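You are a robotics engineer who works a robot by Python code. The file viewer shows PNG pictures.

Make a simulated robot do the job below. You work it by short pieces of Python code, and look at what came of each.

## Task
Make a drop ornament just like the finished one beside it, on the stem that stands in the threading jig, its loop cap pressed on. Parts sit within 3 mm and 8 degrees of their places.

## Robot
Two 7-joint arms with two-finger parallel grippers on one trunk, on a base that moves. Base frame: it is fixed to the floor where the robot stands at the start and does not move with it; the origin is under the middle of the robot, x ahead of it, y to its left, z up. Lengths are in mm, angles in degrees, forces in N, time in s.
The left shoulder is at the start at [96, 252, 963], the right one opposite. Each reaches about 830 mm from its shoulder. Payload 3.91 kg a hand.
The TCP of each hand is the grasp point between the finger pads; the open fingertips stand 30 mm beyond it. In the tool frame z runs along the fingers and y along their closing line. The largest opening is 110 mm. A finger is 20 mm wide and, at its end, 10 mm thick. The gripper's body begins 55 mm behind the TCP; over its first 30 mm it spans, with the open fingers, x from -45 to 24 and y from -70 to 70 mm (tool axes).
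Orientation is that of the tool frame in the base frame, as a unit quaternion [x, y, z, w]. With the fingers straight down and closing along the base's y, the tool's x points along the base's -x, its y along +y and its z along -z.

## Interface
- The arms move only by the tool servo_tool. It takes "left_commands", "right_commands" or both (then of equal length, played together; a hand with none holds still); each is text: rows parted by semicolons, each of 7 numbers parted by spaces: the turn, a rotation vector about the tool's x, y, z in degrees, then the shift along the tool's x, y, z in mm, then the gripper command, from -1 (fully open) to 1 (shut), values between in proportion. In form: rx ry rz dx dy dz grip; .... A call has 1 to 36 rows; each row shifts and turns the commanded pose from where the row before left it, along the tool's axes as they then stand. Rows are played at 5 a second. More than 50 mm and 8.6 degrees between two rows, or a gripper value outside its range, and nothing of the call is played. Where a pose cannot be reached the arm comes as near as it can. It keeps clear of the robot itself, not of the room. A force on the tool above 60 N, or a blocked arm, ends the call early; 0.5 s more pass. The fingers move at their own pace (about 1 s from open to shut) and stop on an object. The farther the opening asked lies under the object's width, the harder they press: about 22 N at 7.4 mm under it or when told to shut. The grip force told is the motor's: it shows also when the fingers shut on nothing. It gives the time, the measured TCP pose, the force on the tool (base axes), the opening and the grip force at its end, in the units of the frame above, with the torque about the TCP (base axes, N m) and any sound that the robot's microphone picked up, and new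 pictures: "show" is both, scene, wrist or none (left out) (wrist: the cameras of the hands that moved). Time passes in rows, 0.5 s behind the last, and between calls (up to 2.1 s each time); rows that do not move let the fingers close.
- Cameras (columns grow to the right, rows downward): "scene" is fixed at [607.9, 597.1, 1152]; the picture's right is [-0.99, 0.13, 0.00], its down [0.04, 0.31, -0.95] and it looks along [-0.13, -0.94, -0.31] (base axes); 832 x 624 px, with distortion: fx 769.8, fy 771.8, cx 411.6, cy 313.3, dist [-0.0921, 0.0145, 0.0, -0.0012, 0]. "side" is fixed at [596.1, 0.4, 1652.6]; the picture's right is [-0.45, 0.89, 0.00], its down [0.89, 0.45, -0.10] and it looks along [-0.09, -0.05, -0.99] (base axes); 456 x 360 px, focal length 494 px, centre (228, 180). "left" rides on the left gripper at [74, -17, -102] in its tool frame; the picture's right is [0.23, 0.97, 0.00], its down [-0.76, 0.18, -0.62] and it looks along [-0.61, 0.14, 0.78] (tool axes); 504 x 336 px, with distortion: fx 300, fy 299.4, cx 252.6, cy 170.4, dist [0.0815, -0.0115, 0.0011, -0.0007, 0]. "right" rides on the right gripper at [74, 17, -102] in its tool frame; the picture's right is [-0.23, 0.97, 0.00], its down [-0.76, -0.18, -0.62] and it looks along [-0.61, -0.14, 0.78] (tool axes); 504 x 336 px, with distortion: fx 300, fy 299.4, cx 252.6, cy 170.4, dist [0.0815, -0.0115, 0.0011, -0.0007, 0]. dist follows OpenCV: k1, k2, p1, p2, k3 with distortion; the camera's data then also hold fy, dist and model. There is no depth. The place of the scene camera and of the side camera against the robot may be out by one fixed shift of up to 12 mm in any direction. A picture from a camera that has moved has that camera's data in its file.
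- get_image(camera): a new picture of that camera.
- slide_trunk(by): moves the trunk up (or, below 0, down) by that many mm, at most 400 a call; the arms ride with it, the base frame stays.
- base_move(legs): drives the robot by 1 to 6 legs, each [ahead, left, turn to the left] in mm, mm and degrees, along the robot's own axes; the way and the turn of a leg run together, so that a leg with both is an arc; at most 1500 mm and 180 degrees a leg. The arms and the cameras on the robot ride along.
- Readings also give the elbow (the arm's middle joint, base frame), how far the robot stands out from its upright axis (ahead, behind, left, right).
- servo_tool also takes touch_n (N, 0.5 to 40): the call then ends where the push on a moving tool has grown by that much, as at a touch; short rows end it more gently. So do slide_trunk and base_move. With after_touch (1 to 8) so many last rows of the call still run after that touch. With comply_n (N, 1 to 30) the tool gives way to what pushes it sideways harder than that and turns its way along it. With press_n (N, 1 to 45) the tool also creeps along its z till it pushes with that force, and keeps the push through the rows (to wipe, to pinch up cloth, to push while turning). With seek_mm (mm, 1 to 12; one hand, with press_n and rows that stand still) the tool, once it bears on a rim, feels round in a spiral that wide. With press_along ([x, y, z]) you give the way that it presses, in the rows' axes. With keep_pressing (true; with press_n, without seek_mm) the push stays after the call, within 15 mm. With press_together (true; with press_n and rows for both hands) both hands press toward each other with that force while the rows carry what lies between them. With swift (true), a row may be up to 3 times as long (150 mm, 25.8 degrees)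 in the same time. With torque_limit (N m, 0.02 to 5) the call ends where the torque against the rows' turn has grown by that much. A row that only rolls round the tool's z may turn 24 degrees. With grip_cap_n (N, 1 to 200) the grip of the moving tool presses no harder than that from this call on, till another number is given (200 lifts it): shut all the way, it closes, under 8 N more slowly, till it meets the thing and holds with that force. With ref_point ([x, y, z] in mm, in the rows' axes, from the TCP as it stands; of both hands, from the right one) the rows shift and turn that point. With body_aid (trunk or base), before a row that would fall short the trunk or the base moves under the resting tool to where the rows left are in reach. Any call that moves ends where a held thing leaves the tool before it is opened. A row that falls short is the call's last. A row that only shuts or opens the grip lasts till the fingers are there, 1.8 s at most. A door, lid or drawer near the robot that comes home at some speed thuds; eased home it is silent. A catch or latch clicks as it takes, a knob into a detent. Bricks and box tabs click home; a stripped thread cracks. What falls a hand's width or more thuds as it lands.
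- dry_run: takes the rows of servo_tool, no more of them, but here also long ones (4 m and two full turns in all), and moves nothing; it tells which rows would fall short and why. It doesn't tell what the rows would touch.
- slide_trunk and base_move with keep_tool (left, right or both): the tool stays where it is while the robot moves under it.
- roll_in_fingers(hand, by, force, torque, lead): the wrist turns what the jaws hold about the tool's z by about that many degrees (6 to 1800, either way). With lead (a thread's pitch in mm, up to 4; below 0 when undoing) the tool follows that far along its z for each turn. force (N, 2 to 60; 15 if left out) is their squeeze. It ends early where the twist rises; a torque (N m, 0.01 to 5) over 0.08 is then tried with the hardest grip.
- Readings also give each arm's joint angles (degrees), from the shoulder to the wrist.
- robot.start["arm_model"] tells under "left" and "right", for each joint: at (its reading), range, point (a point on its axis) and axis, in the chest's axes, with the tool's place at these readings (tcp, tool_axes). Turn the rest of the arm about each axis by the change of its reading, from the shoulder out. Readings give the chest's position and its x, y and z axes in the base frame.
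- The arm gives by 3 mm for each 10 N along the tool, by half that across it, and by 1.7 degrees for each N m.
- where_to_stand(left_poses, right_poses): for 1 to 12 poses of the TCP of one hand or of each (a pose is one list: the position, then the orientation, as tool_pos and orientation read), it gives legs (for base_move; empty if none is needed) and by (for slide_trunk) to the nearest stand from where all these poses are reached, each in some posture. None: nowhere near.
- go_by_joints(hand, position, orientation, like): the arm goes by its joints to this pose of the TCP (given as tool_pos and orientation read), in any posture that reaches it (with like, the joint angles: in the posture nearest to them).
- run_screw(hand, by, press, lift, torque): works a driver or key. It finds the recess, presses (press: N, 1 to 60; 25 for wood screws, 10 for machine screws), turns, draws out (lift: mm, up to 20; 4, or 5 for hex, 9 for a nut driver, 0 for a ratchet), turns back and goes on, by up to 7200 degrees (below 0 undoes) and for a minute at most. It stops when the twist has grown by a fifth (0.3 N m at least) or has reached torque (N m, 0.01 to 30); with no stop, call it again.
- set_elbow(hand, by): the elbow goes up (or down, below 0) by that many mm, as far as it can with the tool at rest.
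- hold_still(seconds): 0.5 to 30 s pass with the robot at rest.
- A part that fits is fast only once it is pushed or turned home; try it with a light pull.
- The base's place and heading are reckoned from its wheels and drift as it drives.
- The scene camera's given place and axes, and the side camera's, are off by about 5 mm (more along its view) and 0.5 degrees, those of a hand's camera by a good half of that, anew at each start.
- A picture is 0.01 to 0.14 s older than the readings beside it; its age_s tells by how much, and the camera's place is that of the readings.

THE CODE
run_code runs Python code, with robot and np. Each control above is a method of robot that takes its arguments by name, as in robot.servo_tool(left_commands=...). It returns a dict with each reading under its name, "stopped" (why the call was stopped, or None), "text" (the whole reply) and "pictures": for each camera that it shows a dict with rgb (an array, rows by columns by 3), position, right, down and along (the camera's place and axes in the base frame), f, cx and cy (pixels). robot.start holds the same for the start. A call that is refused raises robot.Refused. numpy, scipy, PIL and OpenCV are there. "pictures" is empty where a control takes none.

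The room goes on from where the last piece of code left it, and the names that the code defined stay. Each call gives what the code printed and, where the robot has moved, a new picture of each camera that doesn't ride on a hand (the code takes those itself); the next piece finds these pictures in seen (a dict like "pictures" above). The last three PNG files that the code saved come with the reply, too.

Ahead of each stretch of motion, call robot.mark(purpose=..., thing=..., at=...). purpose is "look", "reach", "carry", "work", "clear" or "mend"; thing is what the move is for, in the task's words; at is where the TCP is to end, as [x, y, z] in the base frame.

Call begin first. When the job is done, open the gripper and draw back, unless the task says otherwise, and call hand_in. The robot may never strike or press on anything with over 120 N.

Request:
begin()

```text
The code runs in /workdir/runs/start0.
t: 0.0
left_tool_pos: [531.9, 138.6, 1117.9]
left_orientation: [0.001, 1.0, -0.001, 0.0]
left_wrist_force: [-0.2, 0.4, 0.9]
left_ft_torque: [0.04, 0.03, 0.02]
left_width: 110.0
left_gripper_force: 0.1
left_joint angles: [166.0, 20.7, -90.0, 67.3, -60.2, 115.2, -126.7]
left_elbow: [351.2, 342.3, 1159.2]
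right_tool_pos: [416.6, -274.6, 1035.7]
right_orientation: [0.001, 1.0, 0.0, 0.001]
right_wrist_force: [1.1, 0.4, -0.5]
right_ft_torque: [0.0, -0.02, -0.03]
right_width: 110.0
right_gripper_force: 0.0
right_joint angles: [159.5, 54.9, -80.4, 110.3, -58.0, 115.2, -115.6]
right_elbow: [278.7, -506.8, 1081.2]
trunk travel left (down, up): [-221.0, 293.0]
robot x, y, heading: [-0.3, 3.1, 0.1]
stands out: [584.0, 323.0, 409.0, 578.0]
chest position: [79.7, 1.1, 974.8]
chest axes: [[0.7906, 0.0, -0.6123], [0.0, 1.0, 0.0], [0.6123, 0.0, 0.7906]]
at 0 s; pictures: scene, side
```

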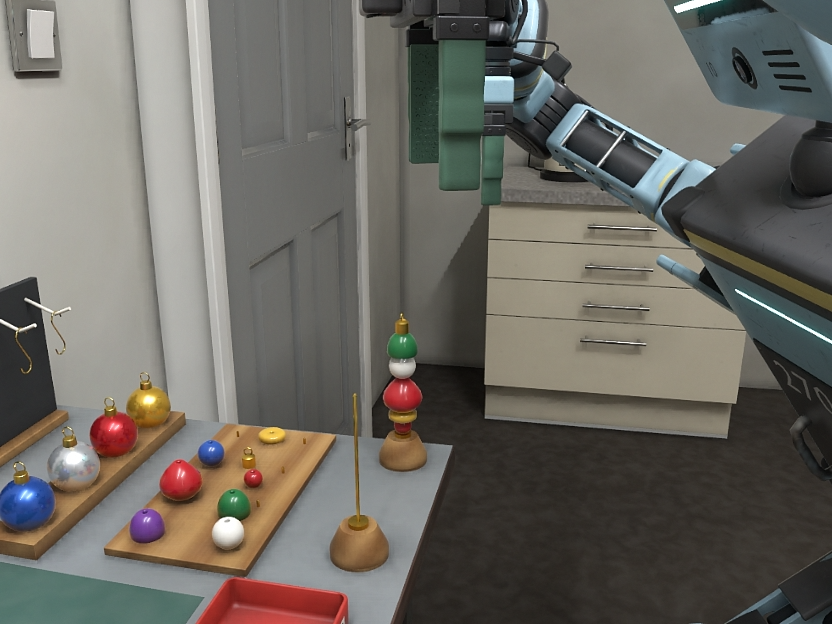

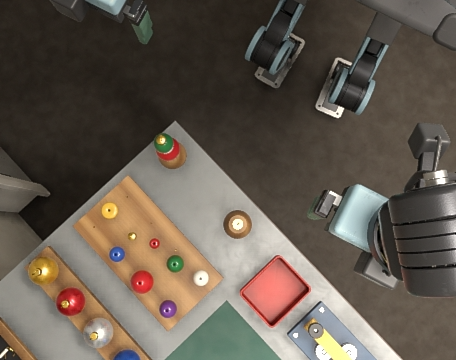

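```python
from PIL import Image
import cv2, json
print(robot.start.keys())
P=robot.start['pictures']
for k,v in P.items():
    print(k,{a:b for a,b in v.items() if a!='rgb'})
print(robot.start['arm_model'])
def crop(img,box,s,name):
    im=Image.fromarray(np.asarray(img).astype(np.uint8)).crop(box)
    im=im.resize((int(im.width*s),int(im.height*s)),Image.BICUBIC); im.save(name)
crop(P['scene']['rgb'],(320,300,480,590),4,'a.png')
crop(P['scene']['rgb'],(90,400,350,590),4.5,'b.png')
crop(P['side']['rgb'],(60,110,280,340),5,'c.png')
```

```text
dict_keys(['stopped', 'text', 't', 'left_tool_pos', 'left_orientation', 'left_wrist_force', 'left_ft_torque', 'left_width', 'left_gripper_force', 'left_joint angles', 'left_elbow', 'right_tool_pos', 'right_orientation', 'right_wrist_force', 'right_ft_torque', 'right_width', 'right_gripper_force', 'right_joint angles', 'right_elbow', 'trunk travel left (down, up)', 'robot x, y, heading', 'stands out', 'chest position', 'chest axes', 'pictures', 'arm_model'])
scene {'position': array([ 607.9,  597.1, 1152. ]), 'right': array([-0.9913,  0.1315,  0.    ]), 'down': array([ 0.0406,  0.3061, -0.9511]), 'along': array([-0.1251, -0.9429, -0.3088]), 'f': 769.8, 'cx': 411.6, 'cy': 313.3, 'fy': 771.8, 'dist': array([-0.0921,  0.0145,  0.    , -0.0012,  0.    ]), 'model': 'radial', 'age_s': 0.091}
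right {'position': array([ 343.6, -256.2, 1138.3]), 'right': array([2.263e-01, 9.740e-01, 2.000e-04]), 'down': array([ 0.761 , -0.1769,  0.6241]), 'along': array([ 0.608 , -0.141 , -0.7814]), 'f': 300.0, 'cx': 252.6, 'cy': 170.4, 'fy': 299.4, 'dist': array([ 0.0815, -0.0115,  0.0011, -0.0007,  0.    ]), 'model': 'radial', 'age_s': 0.034}
left {'position': array([ 458.1,  123. , 1219.4]), 'right': array([-0.2269,  0.9739,  0.0019]), 'down': array([0.7618, 0.1763, 0.6234]), 'along': array([ 0.6068,  0.1429, -0.7819]), 'f': 300.0, 'cx': 252.6, 'cy': 170.4, 'fy': 299.4, 'dist': array([ 0.0815, -0.0115,  0.0011, -0.0007,  0.    ]), 'model': 'radial', 'age_s': 0.048}
side {'position': array([5.9610e+02, 4.0000e-01, 1.6526e+03]), 'right': array([-0.4541,  0.8909,  0.    ]), 'down': array([ 0.8862,  0.4517, -0.1026]), 'along': array([-0.0914, -0.0466, -0.9947]), 'f': 494.5, 'cx': 228.0, 'cy': 180.0, 'age_s': 0.054}
{'left': {'at': [166.03, 20.69, -90.03, 67.27, -60.21, 115.16, -126.7], 'range': [[-66.0, 170.0], [-23.0, 147.0], [-147.0, 147.0], [2.0, 144.0], [-164.0, 164.0], [-115.0, 115.0], [-172.0, 172.0]], 'point': [[20.0, 182.0, 0.0], [20.0, 252.0, 0.0], [42.6, 287.3, 90.6], [97.8, 341.5, 312.4], [119.4, 290.7, 399.1], [154.2, 139.0, 538.4], [187.9, 139.0, 494.9]], 'axis': [[0.0, -1.0, 0.0], [-0.9704, 0.0, 0.2415], [-0.2259, -0.3533, -0.9078], [0.9704, 0.0005, -0.2417], [-0.1665, 0.7264, -0.6668], [0.6342, 0.5967, 0.4916], [-0.6126, -0.0001, 0.7904]], 'slides': [False, False, False, False, False, False, False], 'tcp': [270.6, 139.0, 388.2], 'tool_axes': [[-0.7904, 0.0012, -0.6126], [0.0009, 1.0, 0.0008], [0.6126, 0.0001, -0.7904]]}, 'right': {'at': [159.47, 54.9, -80.42, 110.35, -57.96, 115.16, -115.61], 'range': [[-66.0, 170.0], [-23.0, 147.0], [-147.0, 147.0], [2.0, 144.0],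 [-164.0, 164.0], [-115.0, 115.0], [-172.0, 172.0]], 'point': [[20.0, -182.0, 0.0], [20.0, -252.0, 0.0], [40.1, -333.7, 53.8], [90.9, -507.3, 203.6], [102.8, -444.1, 283.9], [113.0, -273.6, 404.2], [146.7, -273.6, 360.7]], 'axis': [[0.0, -1.0, 0.0], [0.9365, 0.0, -0.3507], [0.2017, -0.8181, 0.5385], [-0.9712, -0.0957, 0.2183], [0.049, 0.8161, 0.5758], [-0.713, 0.4323, -0.5521], [0.6123, 0.0001, -0.7906]], 'slides': [False, False, False, False, False, False, False], 'tcp': [229.3, -273.6, 253.9], 'tool_axes': [[-0.7906, 0.0, -0.6123], [0.0, 1.0, 0.0001], [0.6123, 0.0001, -0.7906]]}}
at 0 s; pictures: a.png, b.png, c.png
```

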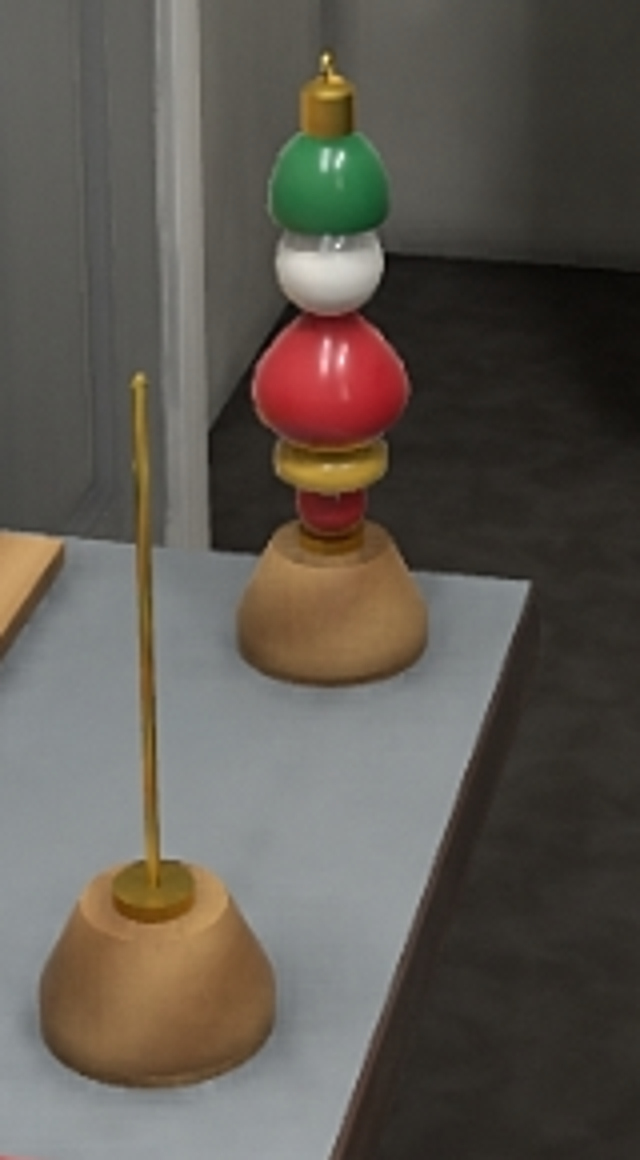

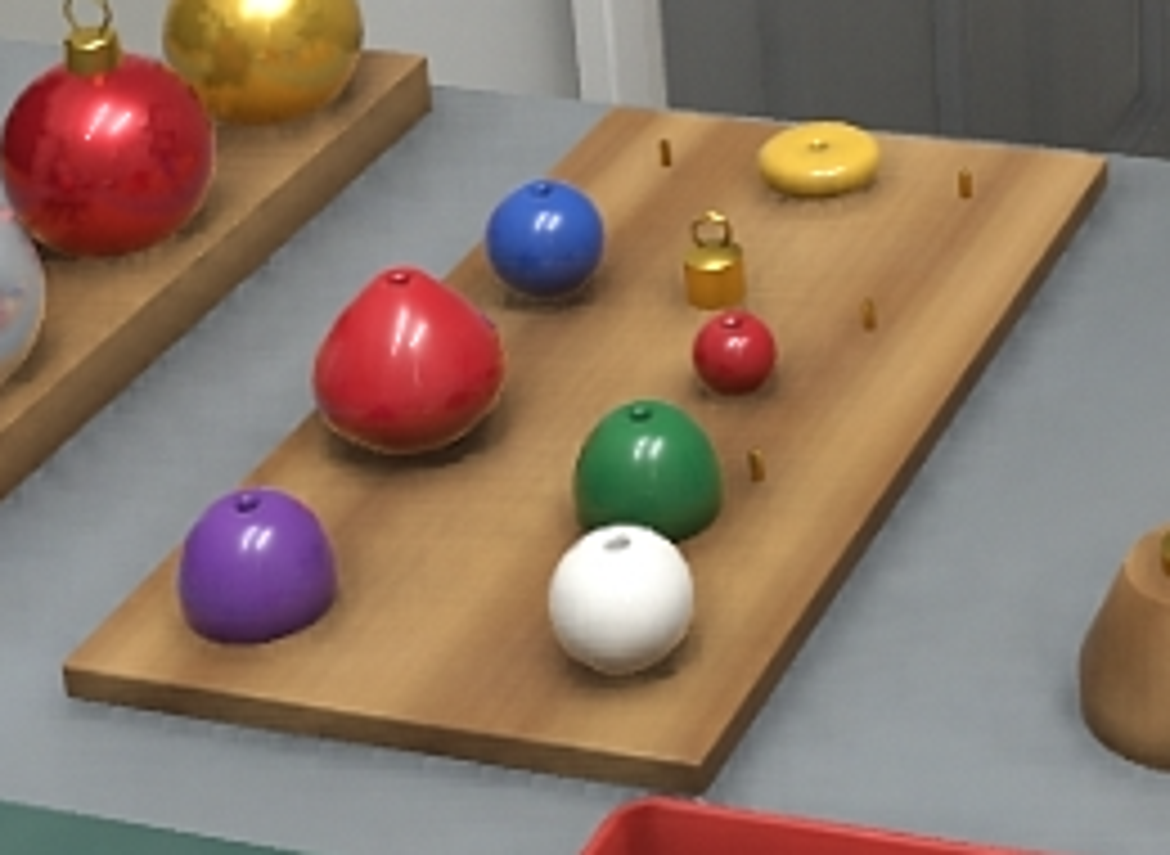

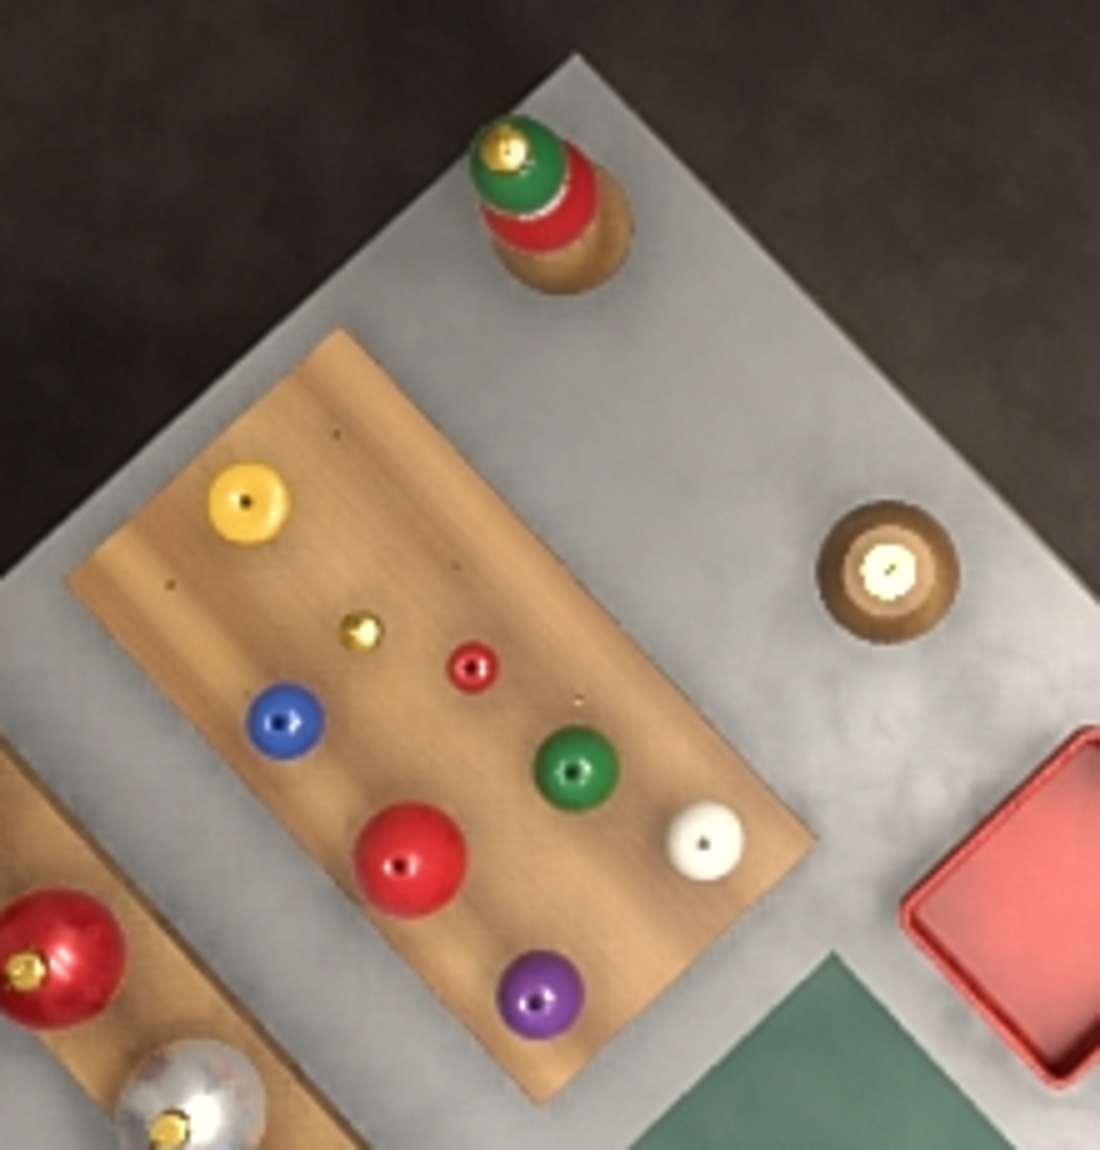

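```python
from scipy.spatial.transform import Rotation as Rot
from scipy.optimize import least_squares
def ray(c,u,v):
    K=np.array([[c['f'],0,c['cx']],[0,c.get('fy',c['f']),c['cy']],[0,0,1]])
    d=np.array(c.get('dist',np.zeros(5)),float)
    p=cv2.undistortPointsIter(np.array([[[u,v]]],float),K,d,None,None,(3,50,1e-10))[0,0]
    r=p[0]*np.array(c['right'])+p[1]*np.array(c['down'])+np.array(c['along'])
    return np.array(c['position'],float), r/np.linalg.norm(r)
def proj(c,X):
    X=np.atleast_2d(np.array(X,float))-np.array(c['position'])
    x=X@np.array(c['right']);y=X@np.array(c['down']);z=X@np.array(c['along'])
    x=x/z;y=y/z
    k1,k2,p1,p2,k3=c.get('dist',np.zeros(5))
    r2=x*x+y*y; g=1+k1*r2+k2*r2**2+k3*r2**3
    xd=x*g+2*p1*x*y+p2*(r2+2*x*x); yd=y*g+p1*(r2+2*y*y)+2*p2*x*y
    return np.squeeze(np.stack([c['f']*xd+c['cx'],c.get('fy',c['f'])*yd+c['cy']],-1))
def tri(obs):
    A=np.zeros((3,3));b=np.zeros(3);R=[]
    for c,u,v in obs:
        o,r=ray(c,u,v);M=np.eye(3)-np.outer(r,r);A+=M;b+=M@o;R.append((o,M))
    X=np.linalg.solve(A,b)
    return X,[float(np.linalg.norm(M@(X-o))) for o,M in R]
def onz(c,u,v,z):
    o,r=ray(c,u,v);return o+r*(z-o[2])/r[2]
S=P['scene'];D=P['side']
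def sa(x,y):return (320+x/4-.5,300+y/4-.5)
def sb(x,y):return (90+x/4.5-.5,400+y/4.5-.5)
def sc(x,y):return (60+x/5-.5,110+y/5-.5)
pts={'stemtop':(sa(139,375),sc(890,568)),'stembase':(sa(153,884),sc(888,571)),
'modelcap':(sa(327,88),sc(505,150)),
'yel':(sb(818,147),sc(246,501)),'blue':(sb(541,188),sc(280,722)),'cap':(sb(713,250),sc(361,631)),
'sred':(sb(732,320),sc(471,667)),'bred':(sb(399,277),sc(400,865)),'green':(sb(640,412),sc(573,771)),
'white':(sb(617,543),sc(703,844)),'purple':(sb(247,503),sc(536,1002)),
'boardc1':(sb(1106,157),sc(340,326)),'boardc2':(sb(64,668),sc(540,1105)),'boardc3':(sb(706,766),sc(820,838)),'boardc4':(sb(613,109),sc(66,578)),
'tablec':(sa(530,580),sc(577,54)),'peg1':(sb(965,172),sc(336,434)),'peg2':(sb(665,141),sc(171,584)),'peg3':(sb(755,451),sc(578,700))}
np.set_printoptions(precision=2,suppress=True)
for k,(a,b) in pts.items():
    print(k,*tri([(S,*a),(D,*b)]))
crop(P['left']['rgb'],(0,0,504,336),2,'a.png')
crop(P['right']['rgb'],(0,0,504,336),2,'b.png')
```

```text
stemtop [578.3    7.92 891.33] [0.44213569469466435, 0.44213569469459524]
stembase [577.55   8.94 769.15] [0.32047960200433967, 0.320479602004612]
modelcap [ 518.32 -156.92  896.6 ] [0.4003604410533902, 0.4003604410534425]
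yel [ 661.67 -210.63  751.43] [1.2936824148224182, 1.293682414822097]
blue [ 723.61 -158.26  770.47] [1.438352321197111, 1.438352321197323]
cap [ 683.78 -150.36  755.75] [1.3550918622830215, 1.3550918622831063]
sred [ 676.63 -108.5   759.99] [1.2063917440605774, 1.2063917440606182]
bred [746.31 -95.76 782.22] [1.5037735007328712, 1.5037735007330688]
green [692.14 -58.34 767.16] [1.4593847201707184, 1.4593847201706913]
white [692.87  -5.71 768.95] [0.672525046861804, 0.6725250468617662]
purple [769.14 -32.7  766.25] [1.525083120086589, 1.5250831200867183]
boardc1 [ 589.06 -212.42  743.17] [0.8418947947590553, 0.8418947947592792]
boardc2 [805.35 -15.47 741.04] [1.434159920566773, 1.434159920566484]
boardc3 [674.88  30.96 741.71] [0.9143359240782735, 0.9143359240783349]
boardc4 [ 717.73 -258.08  742.28] [1.911304747005905, 1.9113047470056905]
tablec [ 456.98 -183.24  736.18] [0.46493883919466317, 0.46493883919448764]
peg1 [ 624.85 -193.11  750.97] [0.8918590430358513, 0.891859043035842]
peg2 [ 700.84 -220.76  750.4 ] [1.514375329646532, 1.5143753296466347]
peg3 [670.3  -69.76 749.16] [1.028880713864799, 1.0288807138648146]
at 0 s; pictures: a.png, b.png
```

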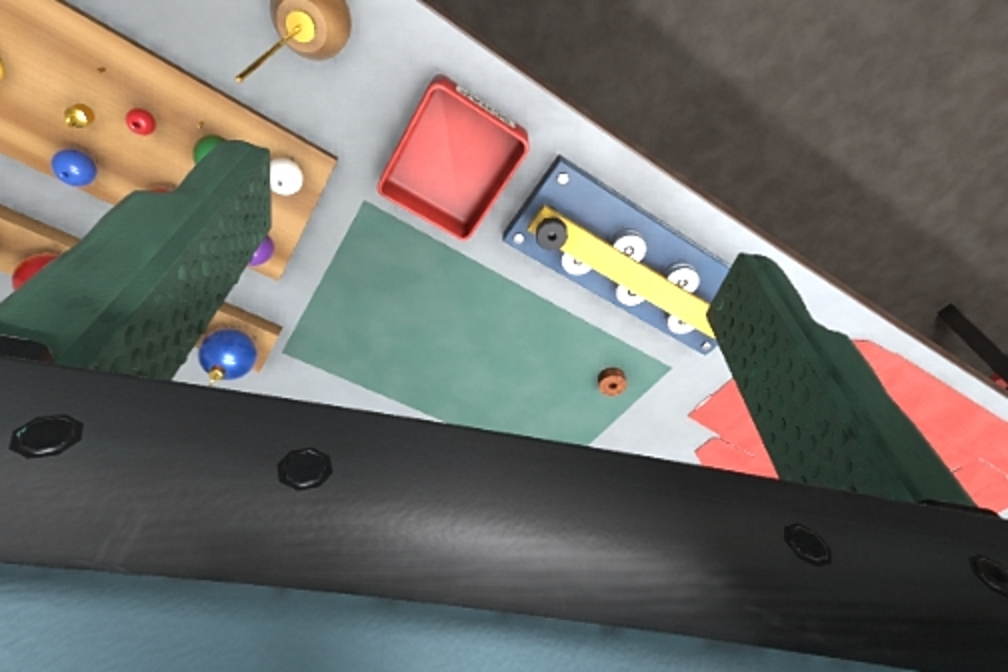

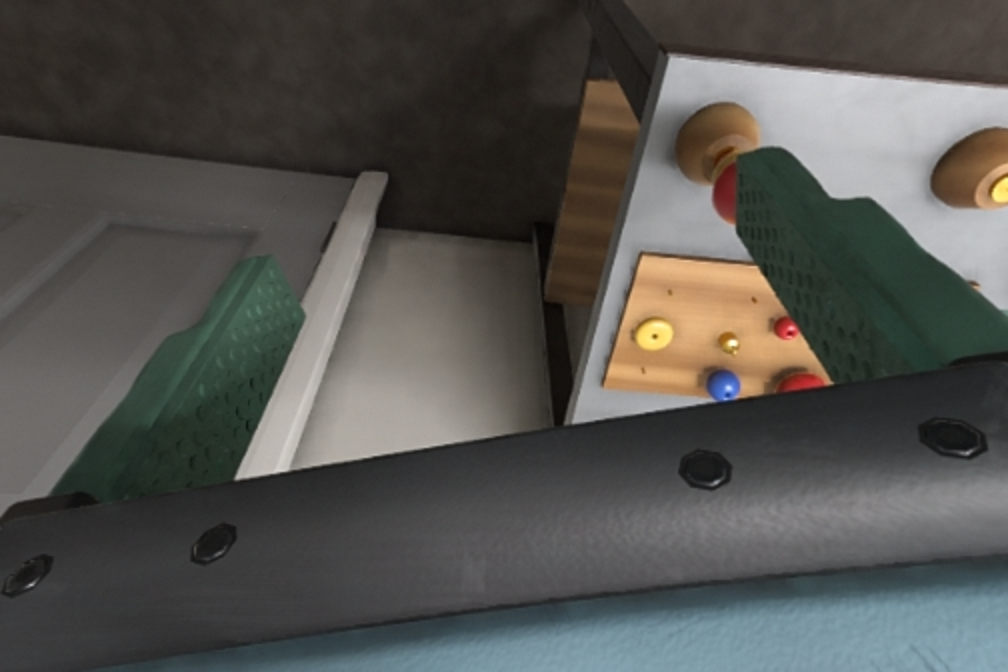

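```python
def Rdown(yaw,tilt=0):
    # tool x horizontal heading = yaw (deg, base); fingers down; tilt lifts tool x
    h=np.array([np.cos(np.radians(yaw)),np.sin(np.radians(yaw)),0]);up=np.array([0,0,1.]);t=np.radians(tilt)
    x=h*np.cos(t)+up*np.sin(t); z=h*np.sin(t)-up*np.cos(t); y=np.cross(z,x)
    return Rot.from_matrix(np.stack([x,y,z],1))
def pose(r,h='right'): return np.array(r[h+'_tool_pos'],float),Rot.from_quat(r[h+'_orientation'])
def rows_from(p0,R0,seq):
    out=[]
    for p,R,g in seq:
        rv=(R0.inv()*R).as_rotvec(degrees=True); d=R0.inv().apply(np.array(p)-p0)
        out.append(' '.join('%.3f'%v for v in [*rv,*d,g])); p0=np.array(p,float);R0=R
    return '; '.join(out)
tg=[(677,-108,775),(662,-210,773),(745,-96,778),(692,-6,776),(691,-58,774),(578,8,950),(578,8,838)]
for hand in ['right','left']:
  for yaw in [180,225,270,90,135]:
    q=list(Rdown(yaw).as_quat())
    r=robot.where_to_stand(**{hand+'_poses':[list(t)+q for t in tg]})
    print(hand,yaw,r['text'])
p0,R0=pose(robot.start)
for yaw in [180,270]:
    r=robot.dry_run(right_commands=rows_from(p0,R0,[((660,-150,980),Rdown(yaw),0)]+[(t,Rdown(yaw),0) for t in tg]))
    print(r)
```

```text
right 180 legs: [[150.0, 75.0, 0.0]]
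by: 0.0
right 225 legs: [[150.0, 75.0, 0.0]]
by: 0.0
right 270 legs: [[150.0, 75.0, 0.0]]
by: 0.0
right 90 legs: [[150.0, 75.0, 0.0]]
by: 0.0
right 135 legs: [[150.0, 75.0, 0.0]]
by: 0.0
left 180 legs: [[150.0, -225.0, 0.0]]
by: 0.0
left 225 legs: [[150.0, -225.0, 0.0]]
by: 0.0
left 270 legs: [[150.0, -225.0, 0.0]]
by: 0.0
left 90 legs: [[150.0, -225.0, 0.0]]
by: 0.0
left 135 legs: [[150.0, -225.0, 0.0]]
by: 0.0
{'stopped': None, 'text': 'right hand would fall short: row 4, 5 (row 4: the arm is stretched; short by 31.0 mm and 0.0 degrees; another posture of the arm reaches the last pose; with body_aid the robot looks for a place from which the rows are in reach)', 'right hand would fall short': 'row 4, 5 (row 4: the arm is stretched; short by 31.0 mm and 0.0 degrees; another posture of the arm reaches the last pose; with body_aid the robot looks for a place from which the rows are in reach)', 'pictures': {}}
{'stopped': None, 'text': 'right hand would fall short: row 1, 2, 3, 4, 5, 6, 7, 8 (row 1: joint 6, 7 at its end (1 is at the shoulder); short by 128.0 mm and 42.0 degrees; another posture of the arm reaches the last pose; with body_aid the robot looks for a place from which the rows are in reach)', 'right hand would fall short': 'row 1, 2, 3, 4, 5, 6, 7, 8 (row 1: joint 6, 7 at its end (1 is at the shoulder); short by 128.0 mm and 42.0 degrees; another posture of the arm reaches the last pose; with body_aid the robot looks for a place from which the rows are in reach)', 'pictures': {}}
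at 0 s; pictures: scene, side
```

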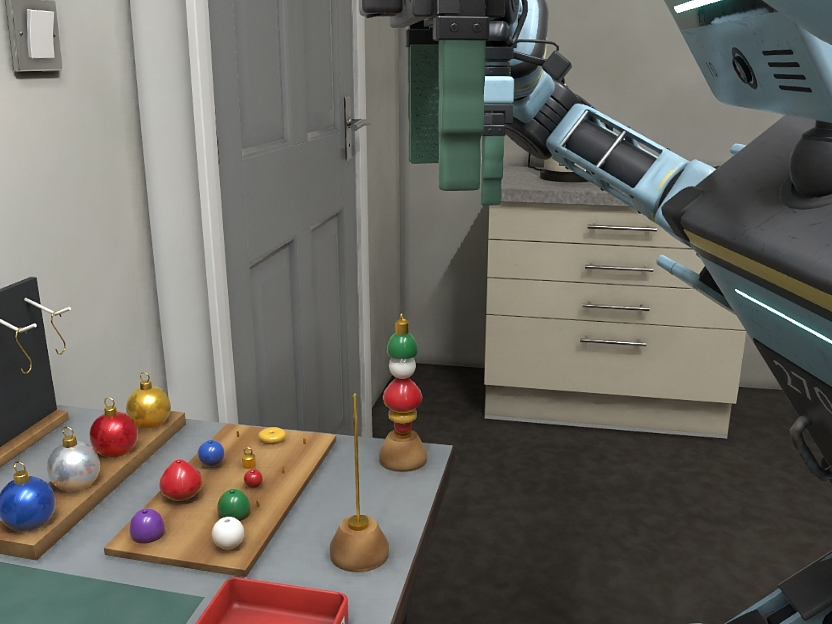

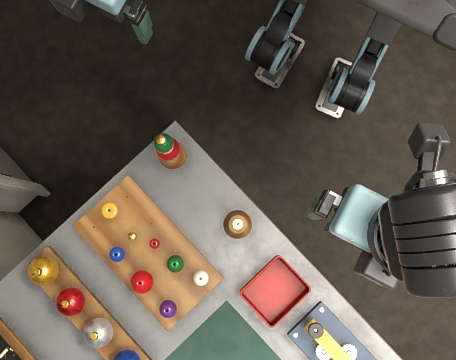

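```python
AM=robot.start['arm_model']
def fk(hand,q,cp,ca):
    m=AM[hand];R=np.eye(3);t=np.zeros(3);pts=[]
    for i in range(7):
        a=np.array(m['axis'][i]);a/=np.linalg.norm(a);p=np.array(m['point'][i])
        pts.append(R@p+t)
        Ri=Rot.from_rotvec(a*np.radians(q[i]-m['at'][i])).as_matrix()
        t=t+R@(p-Ri@p);R=R@Ri
    tcp=R@np.array(m['tcp'])+t; TA=R@np.array(m['tool_axes']).T
    C=np.array(ca).T
    return C@tcp+cp, C@TA, [C@p+cp for p in pts]
cp=np.array(robot.start['chest position']);ca=robot.start['chest axes']
q0=robot.start['right_joint angles']
print(fk('right',q0,cp,ca))
def ik(hand,p,R,qi,cp,ca,w=0.02):
    rg=np.array(AM[hand]['range']); qi=np.clip(qi,rg[:,0]+.5,rg[:,1]-.5)
    def f(q):
        t,T,_=fk(hand,q,cp,ca)
        return np.r_[t-p,3*(Rot.from_matrix(T)*R.inv()).as_rotvec(degrees=True),w*(q-qi)]
    s=least_squares(f,qi,bounds=(rg[:,0],rg[:,1]))
    return s.x,np.linalg.norm(s.fun[:6])
def segd(X,a,b):
    t=np.clip((X-a)@(b-a)/((b-a)@(b-a)),0,1);return np.linalg.norm(a+t*(b-a)-X)
for sh,yaw,tilt in [((0,0,0),180,0),((100,0,0),180,0),((100,0,0),90,0),((0,0,0),90,30),((0,0,0),45,30),((0,0,0),20,30)]:
    print(sh,yaw,tilt);q=np.array(q0);q[6]+=180-yaw
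    for t in tg:
        q,e=ik('right',np.array(t),Rdown(yaw,tilt),q,cp+sh,ca)
        _,_,pp=fk('right',q,cp+sh,ca)
        print(t,q.round(),round(e,1),pp[3].round(),pp[5].round(),round(segd(np.array([518,-157,910]),pp[3],pp[5])))
```

```text
(array([ 416.59, -272.72, 1035.51]), array([[-1.,  0.,  0.],
       [ 0.,  1., -0.],
       [-0., -0., -1.]]), [array([  95.51, -180.9 ,  962.55]), array([  95.51, -250.9 ,  962.55]), array([ 144.33, -332.6 ,  992.81]), array([ 276.16, -506.2 , 1080.21]), array([ 334.73, -443.07, 1136.5 ]), array([ 416.49, -272.69, 1225.54]), array([ 416.55, -272.7 , 1170.52])])
(0, 0, 0) 180 0
(677, -108, 775) [ 132.   12.  -98.   53.  -83.   86. -139.] 0.0 [ 427. -289.  980.] [ 677. -108.  965.] 82
(662, -210, 773) [ 132.   27.  -99.   67.  -84.   86. -141.] 0.0 [ 404. -378.  983.] [ 662. -210.  963.] 136
(745, -96, 778) [ 129.   -8.  -97.   11.  -84.   86. -161.] 16.7 [ 421. -174.  965.] [ 721. -102.  967.] 56
(692, -6, 776) [ 129.  -17.  -97.   11.  -83.   89. -152.] 1.3 [ 405. -124.  964.] [690.  -7. 966.] 92
(691, -58, 774) [ 128.  -17.  -97.    2.  -83.   92. -161.] 10.1 [ 405. -125.  960.] [705. -53. 964.] 77
(578, 8, 950) [ 147.    4.  -89.   64.  -73.  101. -118.] 0.0 [ 410. -243. 1075.] [ 578.    8. 1140.] 194
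(578, 8, 838) [ 138.    7.  -94.   73.  -79.   90. -114.] 0.0 [ 425. -260. 1020.] [ 578.    8. 1028.] 118
(100, 0, 0) 180 0
(677, -108, 775) [ 132.   25.  -96.   88.  -86.   86. -118.] 0.0 [ 508. -366.  984.] [ 677. -108.  965.] 124
(662, -210, 773) [ 133.   41.  -97.   97.  -87.   86. -124.] 0.0 [ 465. -447.  983.] [ 662. -210.  963.] 155
(745, -96, 778) [ 131.   15.  -96.   65.  -85.   87. -130.] 0.0 [ 524. -311.  980.] [745. -96. 968.] 132
(692, -6, 776) [ 132.    8.  -95.   72.  -85.   87. -116.] 0.0 [ 529. -268.  982.] [692.  -6. 966.] 95
(691, -58, 774) [ 132.   16.  -96.   79.  -85.   86. -118.] 0.0 [ 523. -316.  982.] [691. -58. 964.] 111
(578, 8, 950) [149.  11. -85.  90. -69.  98. -99.] 0.0 [ 504. -287. 1085.] [ 578.    8. 1140.] 196
(578, 8, 838) [140.  13. -93.  98. -78.  89. -95.] 0.0 [ 520. -295. 1030.] [ 578.    8. 1028.] 122
(100, 0, 0) 90 0
(677, -108, 775) [132.  25. -96.  88. -86.  86. -28.] 0.0 [ 508. -366.  984.] [ 677. -108.  965.] 124
(662, -210, 773) [133.  41. -97.  97. -87.  86. -34.] 0.0 [ 465. -447.  983.] [ 662. -210.  963.] 155
(745, -96, 778) [131.  15. -96.  66. -85.  87. -40.] 0.0 [ 524. -311.  980.] [745. -96. 968.] 132
(692, -6, 776) [132.   8. -95.  72. -85.  87. -26.] 0.0 [ 529. -268.  982.] [692.  -6. 966.] 95
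(691, -58, 774) [132.  16. -96.  79. -85.  86. -28.] 0.0 [ 523. -316.  982.] [691. -58. 964.] 111
(578, 8, 950) [149.  11. -85.  90. -69.  98.  -9.] 0.0 [ 504. -287. 1085.] [ 578.    8. 1140.] 196
(578, 8, 838) [140.  13. -93.  98. -78.  89.  -5.] 0.0 [ 520. -295. 1030.] [ 578.    8. 1028.] 122
(0, 0, 0) 90 30
(677, -108, 775) [123.  24. -85.  60. -70.  73. -58.] 0.0 [ 411. -359.  940.] [ 677. -203.  940.] 124
(662, -210, 773) [122.  37. -84.  66. -68.  76. -64.] 0.0 [ 378. -427.  938.] [ 662. -305.  938.] 195
(745, -96, 778) [125.  -0. -83.  11. -68.  82. -81.] 6.5 [ 428. -221.  952.] [ 735. -192.  942.] 67
(692, -6, 776) [124.   7. -86.  44. -71.  72. -57.] 0.0 [ 429. -263.  943.] [ 692. -101.  941.] 54
(691, -58, 774) [124.  15. -85.  51. -70.  73. -58.] 0.0 [ 424. -308.  941.] [ 691. -153.  939.] 89
(578, 8, 950) [140.  20. -82.  79. -66.  77. -28.] 0.0 [ 411. -334. 1036.] [ 578.  -87. 1115.] 175
(578, 8, 838) [131.  22. -87.  85. -74.  67. -29.] 0.0 [ 415. -348.  980.] [ 578.  -87. 1003.] 87
(0, 0, 0) 45 30
(677, -108, 775) [126.  31. -91.  83. -95.  58.   8.] 0.0 [ 396. -397.  953.] [ 610. -175.  940.] 85
(662, -210, 773) [125.  45. -90.  89. -91.  58.  -2.] 0.0 [ 351. -466.  950.] [ 595. -277.  938.] 145
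(745, -96, 778) [125.  19. -89.  58. -89.  59.  -7.] 0.0 [ 419. -332.  949.] [ 678. -163.  943.] 99
(692, -6, 776) [126.  15. -92.  70. -96.  58.  12.] 0.0 [ 425. -308.  954.] [625. -73. 941.] 45
(691, -58, 774) [126.  23. -91.  75. -96.  58.   9.] 0.0 [ 414. -351.  952.] [ 624. -125.  939.] 65
(578, 8, 950) [144.  21. -85.  94. -89.  73.  31.] 0.0 [ 403. -343. 1056.] [ 511.  -59. 1115.] 189
(578, 8, 838) [ 135.   23.  -92.  100. -100.   65.   36.] 0.0 [ 412. -352. 1001.] [ 511.  -59. 1003.] 100
(0, 0, 0) 20 30
(677, -108, 775) [ 129.   29.  -95.   87. -110.   62.   44.] 0.0 [ 401. -386.  964.] [ 588. -141.  940.] 57
(662, -210, 773) [ 128.   44.  -95.   95. -107.   60.   36.] 0.0 [ 356. -461.  963.] [ 573. -243.  938.] 105
(745, -96, 778) [ 127.   18.  -93.   64. -103.   60.   30.] 0.0 [ 421. -328.  959.] [ 656. -129.  943.] 78
(692, -6, 776) [ 128.   12.  -95.   73. -109.   64.   47.] 0.0 [ 427. -292.  963.] [603. -39. 941.] 41
(691, -58, 774) [ 128.   20.  -95.   79. -109.   63.   45.] 0.0 [ 418. -338.  963.] [602. -91. 939.] 46
(578, 8, 950) [146.  17. -87.  95. -97.  82.  60.] 0.0 [ 405. -318. 1068.] [ 489.  -25. 1115.] 195
(578, 8, 838) [ 137.   18.  -94.  101. -109.   74.   67.] 0.0 [ 418. -325. 1011.] [ 489.  -25. 1003.] 113
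at 0 s; pictures: none, as the robot has not moved
```

```python
Rb=Rot.from_euler('z',12,degrees=True)
sh=Rot.from_euler('z',6,degrees=True).apply([85,-30,0])
cp2=Rb.apply(cp)+sh;ca2=Rb.apply(np.array(ca))
print(sh,Rb.apply(robot.start['left_tool_pos'])+sh,Rb.apply(robot.start['right_tool_pos'])+sh)
q=np.array(q0);q[6]+=100
for t in tg:
    q,e=ik('right',np.array(t),Rdown(90),q,cp2,ca2)
    _,_,pp=fk('right',q,cp2,ca2)
    M=np.array([518,-157,910])
    print(t,q.round(),round(e,1),pp[3].round(),round(segd(M,pp[3],pp[5])),round(segd(M,pp[1],pp[3])))
def grab(cam,n=4):
    L=[robot.get_image(camera=cam)['pictures'][cam] for _ in range(n)]
    c=dict(L[-1]);A=np.array([l['rgb'] for l in L],float);c['rgb']=A.mean(0);c['sd']=A.std(0).mean()
    return c
r=robot.get_image(camera='right');print(r['text'])
S0=grab('scene');D0=grab('side');W0=grab('right');L0=grab('left')
print(S0['sd'],D0['sd'],W0['sd'],W0['position'])
crop(S0['rgb'],(375,305,430,385),12,'a.png')
crop(S0['rgb'],(225,420,295,495),12,'b.png')
crop(D0['rgb'],(145,125,195,175),16,'c.png')
```

```text
[ 87.67 -20.95   0.  ] [ 579.13  225.21 1117.9 ] [ 552.26 -202.93 1035.7 ]
(677, -108, 775) [133.  41. -96.  98. -87.  87. -21.] 0.0 [ 538. -383.  982.] 134 209
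(662, -210, 773) [133.  58. -97. 107. -88.  87. -29.] 0.0 [ 487. -464.  978.] 158 260
(745, -96, 778) [132.  33. -96.  79. -86.  87. -33.] 0.0 [ 554. -338.  980.] 155 177
(692, -6, 776) [132.  24. -95.  83. -86.  87. -19.] 0.0 [ 564. -287.  981.] 117 141
(691, -58, 774) [132.  32. -96.  90. -87.  87. -21.] 0.0 [ 555. -335.  981.] 128 175
(578, 8, 950) [149.  24. -86.  98. -68.  99.  -1.] 0.0 [ 542. -293. 1081.] 197 195
(578, 8, 838) [140.  26. -93. 106. -79.  89.   2.] 0.0 [ 557. -300. 1026.] 127 169
taken
0.6207668239332929 0.6014888456768195 2.4124495111615762 [ 343.6 -256.2 1138.3]
at 0 s; pictures: a.png, b.png, c.png
```

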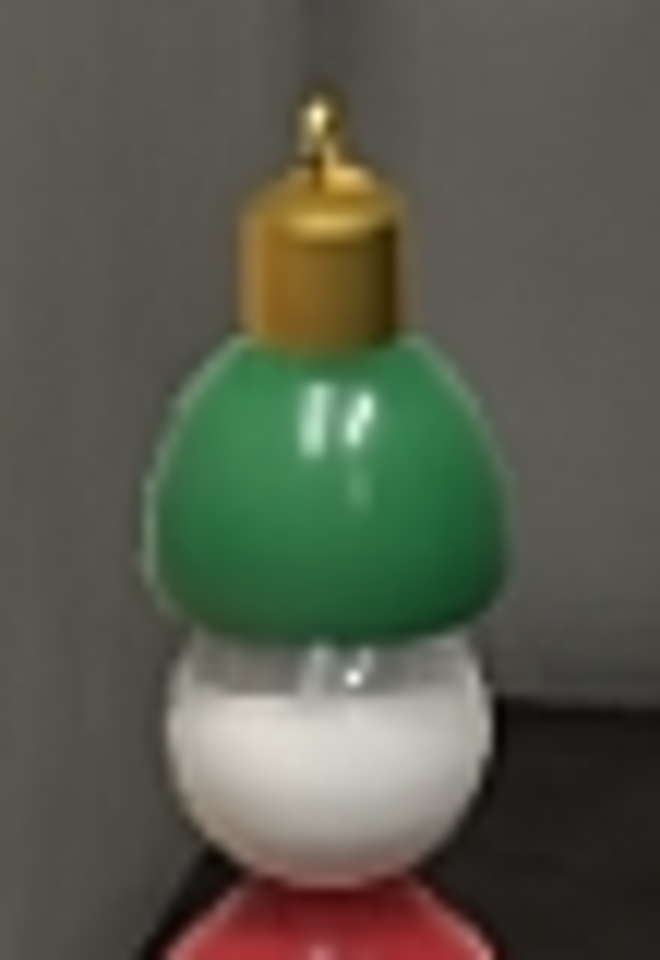

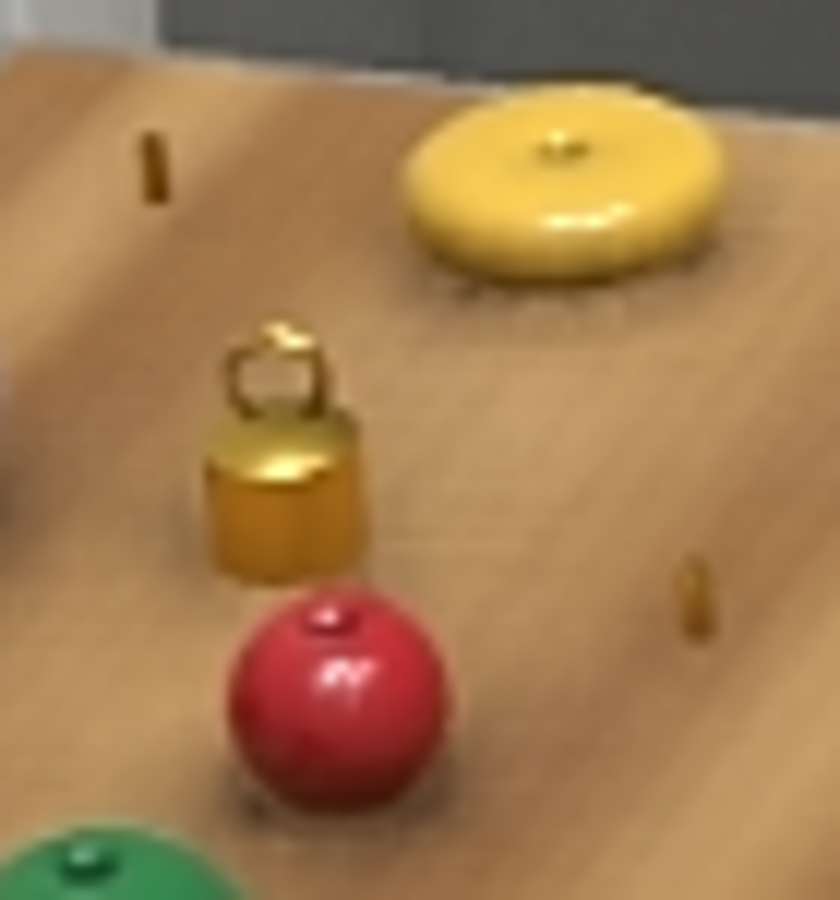

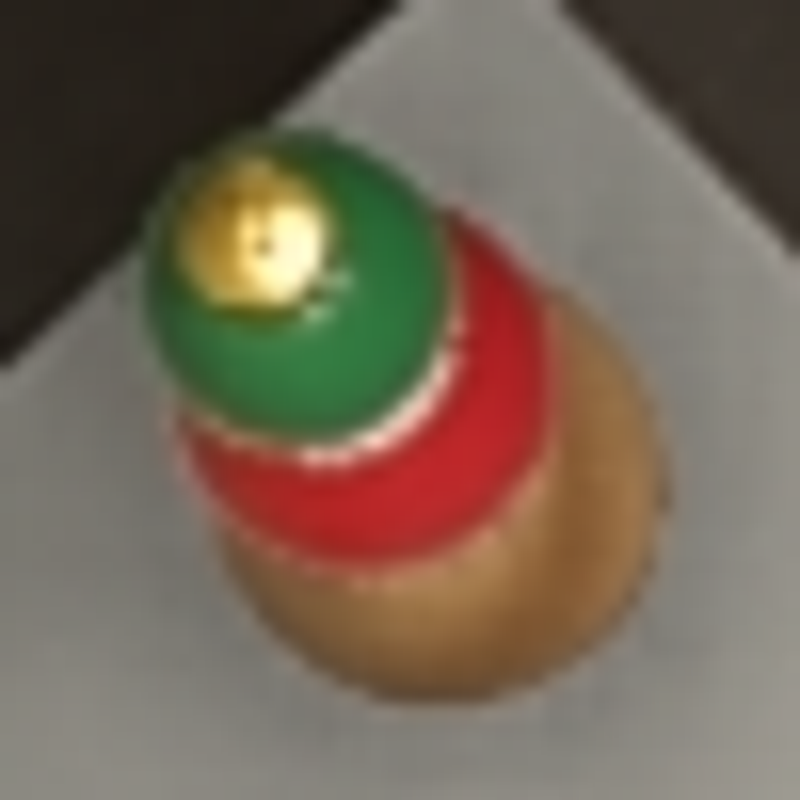

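```python
robot.mark(purpose='reach',thing='small red bead',at=[552,-203,1036])
r=robot.base_move(legs=[[85,-30,12]])
print(r['text']);last=r
W1=grab('right');L1=grab('left');S1=grab('scene');D1=grab('side');r1=r
crop(W1['rgb'],(0,0,504,336),2.5,'a.png')
crop(S0['rgb'],(372,370,435,475),10,'b.png')
```

```text
t: 1.7
left_tool_pos: [574.8, 225.0, 1116.0]
left_orientation: [-0.104, 0.995, 0.0, 0.0]
left_wrist_force: [0.3, 0.2, -0.2]
left_ft_torque: [0.03, -0.02, -0.03]
left_width: 110.0
left_gripper_force: 0.0
left_joint angles: [166.0, 20.7, -90.0, 67.3, -60.2, 115.2, -126.7]
left_elbow: [356.2, 386.6, 1163.3]
right_tool_pos: [548.1, -202.5, 1034.3]
right_orientation: [-0.104, 0.995, 0.001, 0.0]
right_wrist_force: [-0.1, -0.1, 0.3]
right_ft_torque: [-0.02, 0.0, -0.06]
right_width: 110.0
right_gripper_force: 0.1
right_joint angles: [159.5, 54.9, -80.4, 110.3, -58.0, 115.2, -115.6]
right_elbow: [462.0, -462.5, 1083.0]
trunk travel left (down, up): [-221.0, 293.0]
robot x, y, heading: [85.8, -21.5, 12.1]
stands out: [583.0, 323.0, 409.0, 578.0]
chest position: [161.8, -4.2, 975.1]
chest axes: [[0.7737, 0.1638, -0.612], [-0.2072, 0.9783, -0.0001], [0.5987, 0.1268, 0.7909]]
at 2 s; pictures: scene, side, a.png, b.png
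```

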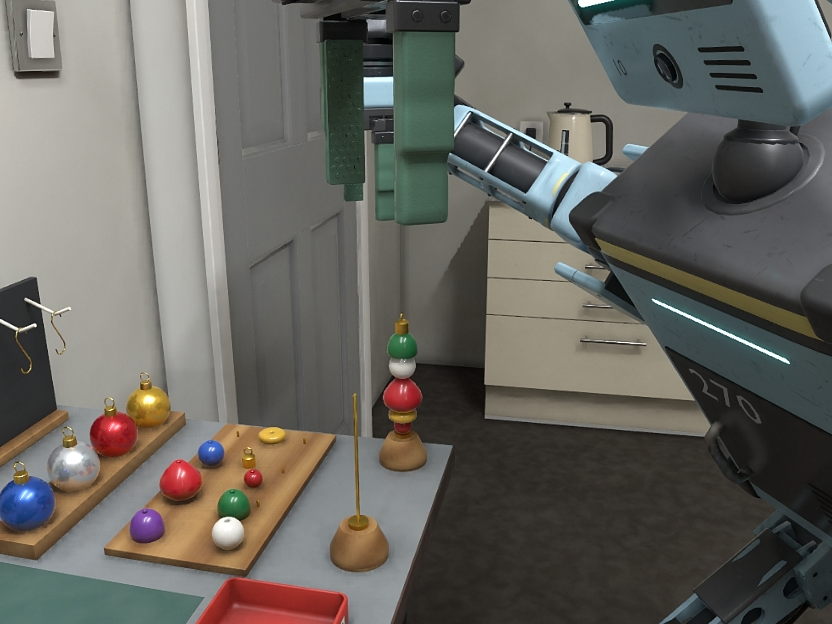

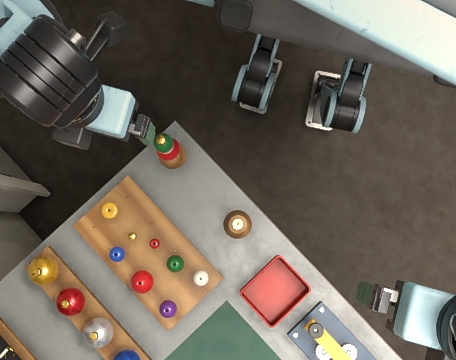

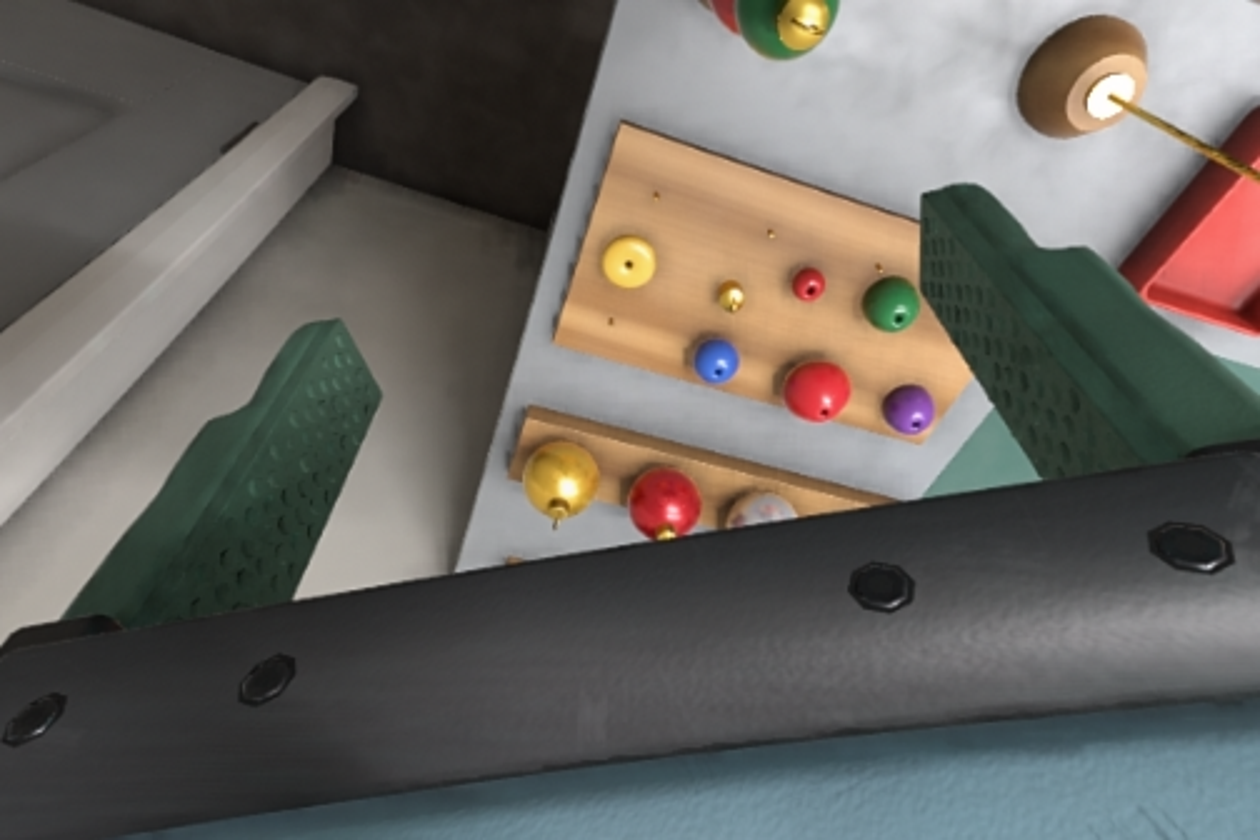

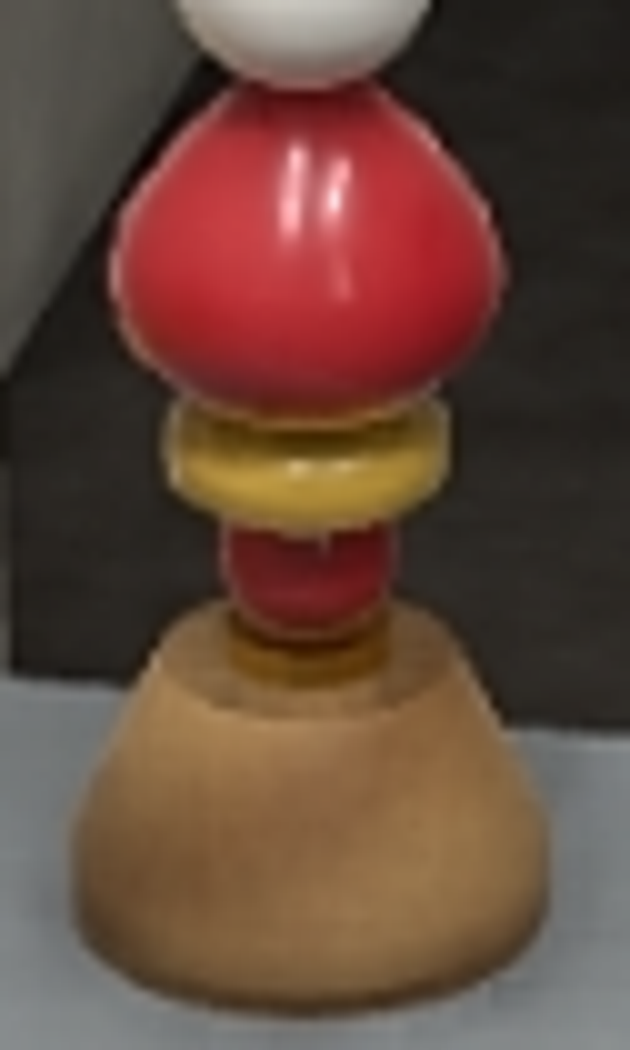

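```python
X0={k:tri([(S,*a),(D,*b)])[0] for k,(a,b) in pts.items()}
def s25(x,y):return (x/2.5-.5,y/2.5-.5)
w1={'yel':s25(628.5,264),'blue':s25(717.5,372),'sred':s25(811.5,291.5),'bred':s25(825,412),'green':s25(899.5,318),'purple':s25(917,425),'boardc1':s25(621,123),'boardc4':s25(553,343),'boardc2':s25(920,444),'stembase':s25(1111,97),'peg1':s25(656,197),'peg2':s25(610,323),'peg3':s25(880,269)}
for k,uv in w1.items():
    print(k,X0[k],onz(W1,*uv,X0[k][2])-X0[k])
def mark_on(c,Xs,box,s,name,circ=None):
    im=Image.fromarray(np.asarray(c['rgb']).astype(np.uint8)).crop(box)
    im=np.array(im.resize((int(im.width*s),int(im.height*s)),Image.BICUBIC))
    for X in Xs:
        u,v=proj(c,X);cv2.circle(im,(int(round((u+.5-box[0])*s)),int(round((v+.5-box[1])*s))),2,(255,0,255),-1)
    Image.fromarray(im).save(name)
def tips(r,h='right'):
    p,R=pose(r,h);w=r[h+'_width']/2
    return [p+R.apply([x,y,30]) for x in(-10,10) for y in(-w-10,-w,w,w+10)]
mark_on(W1,tips(r1),(0,0,504,336),2.5,'a.png')
mark_on(S1,tips(r1)+tips(r1,'left'),(310,140,470,240),7,'b.png')
crop(W1['rgb'],(280,0,345,30),16,'c.png')
```

```text
yel [ 661.67 -210.63  751.43] [3.55 3.23 0.  ]
blue [ 723.61 -158.26  770.47] [2.72 2.11 0.  ]
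sred [ 676.63 -108.5   759.99] [3.49 3.26 0.  ]
bred [746.31 -95.76 782.22] [2.15 3.27 0.  ]
green [692.14 -58.34 767.16] [2.09 2.37 0.  ]
purple [769.14 -32.7  766.25] [3.07 3.36 0.  ]
boardc1 [ 589.06 -212.42  743.17] [3.34 2.98 0.  ]
boardc4 [ 717.73 -258.08  742.28] [4.24 2.63 0.  ]
boardc2 [805.35 -15.47 741.04] [3.75 3.31 0.  ]
stembase [577.55   8.94 769.15] [3.67 3.79 0.  ]
peg1 [ 624.85 -193.11  750.97] [2.65 1.12 0.  ]
peg2 [ 700.84 -220.76  750.4 ] [2.73 1.46 0.  ]
peg3 [670.3  -69.76 749.16] [2.65 3.54 0.  ]
at 2 s; pictures: a.png, b.png, c.png
```

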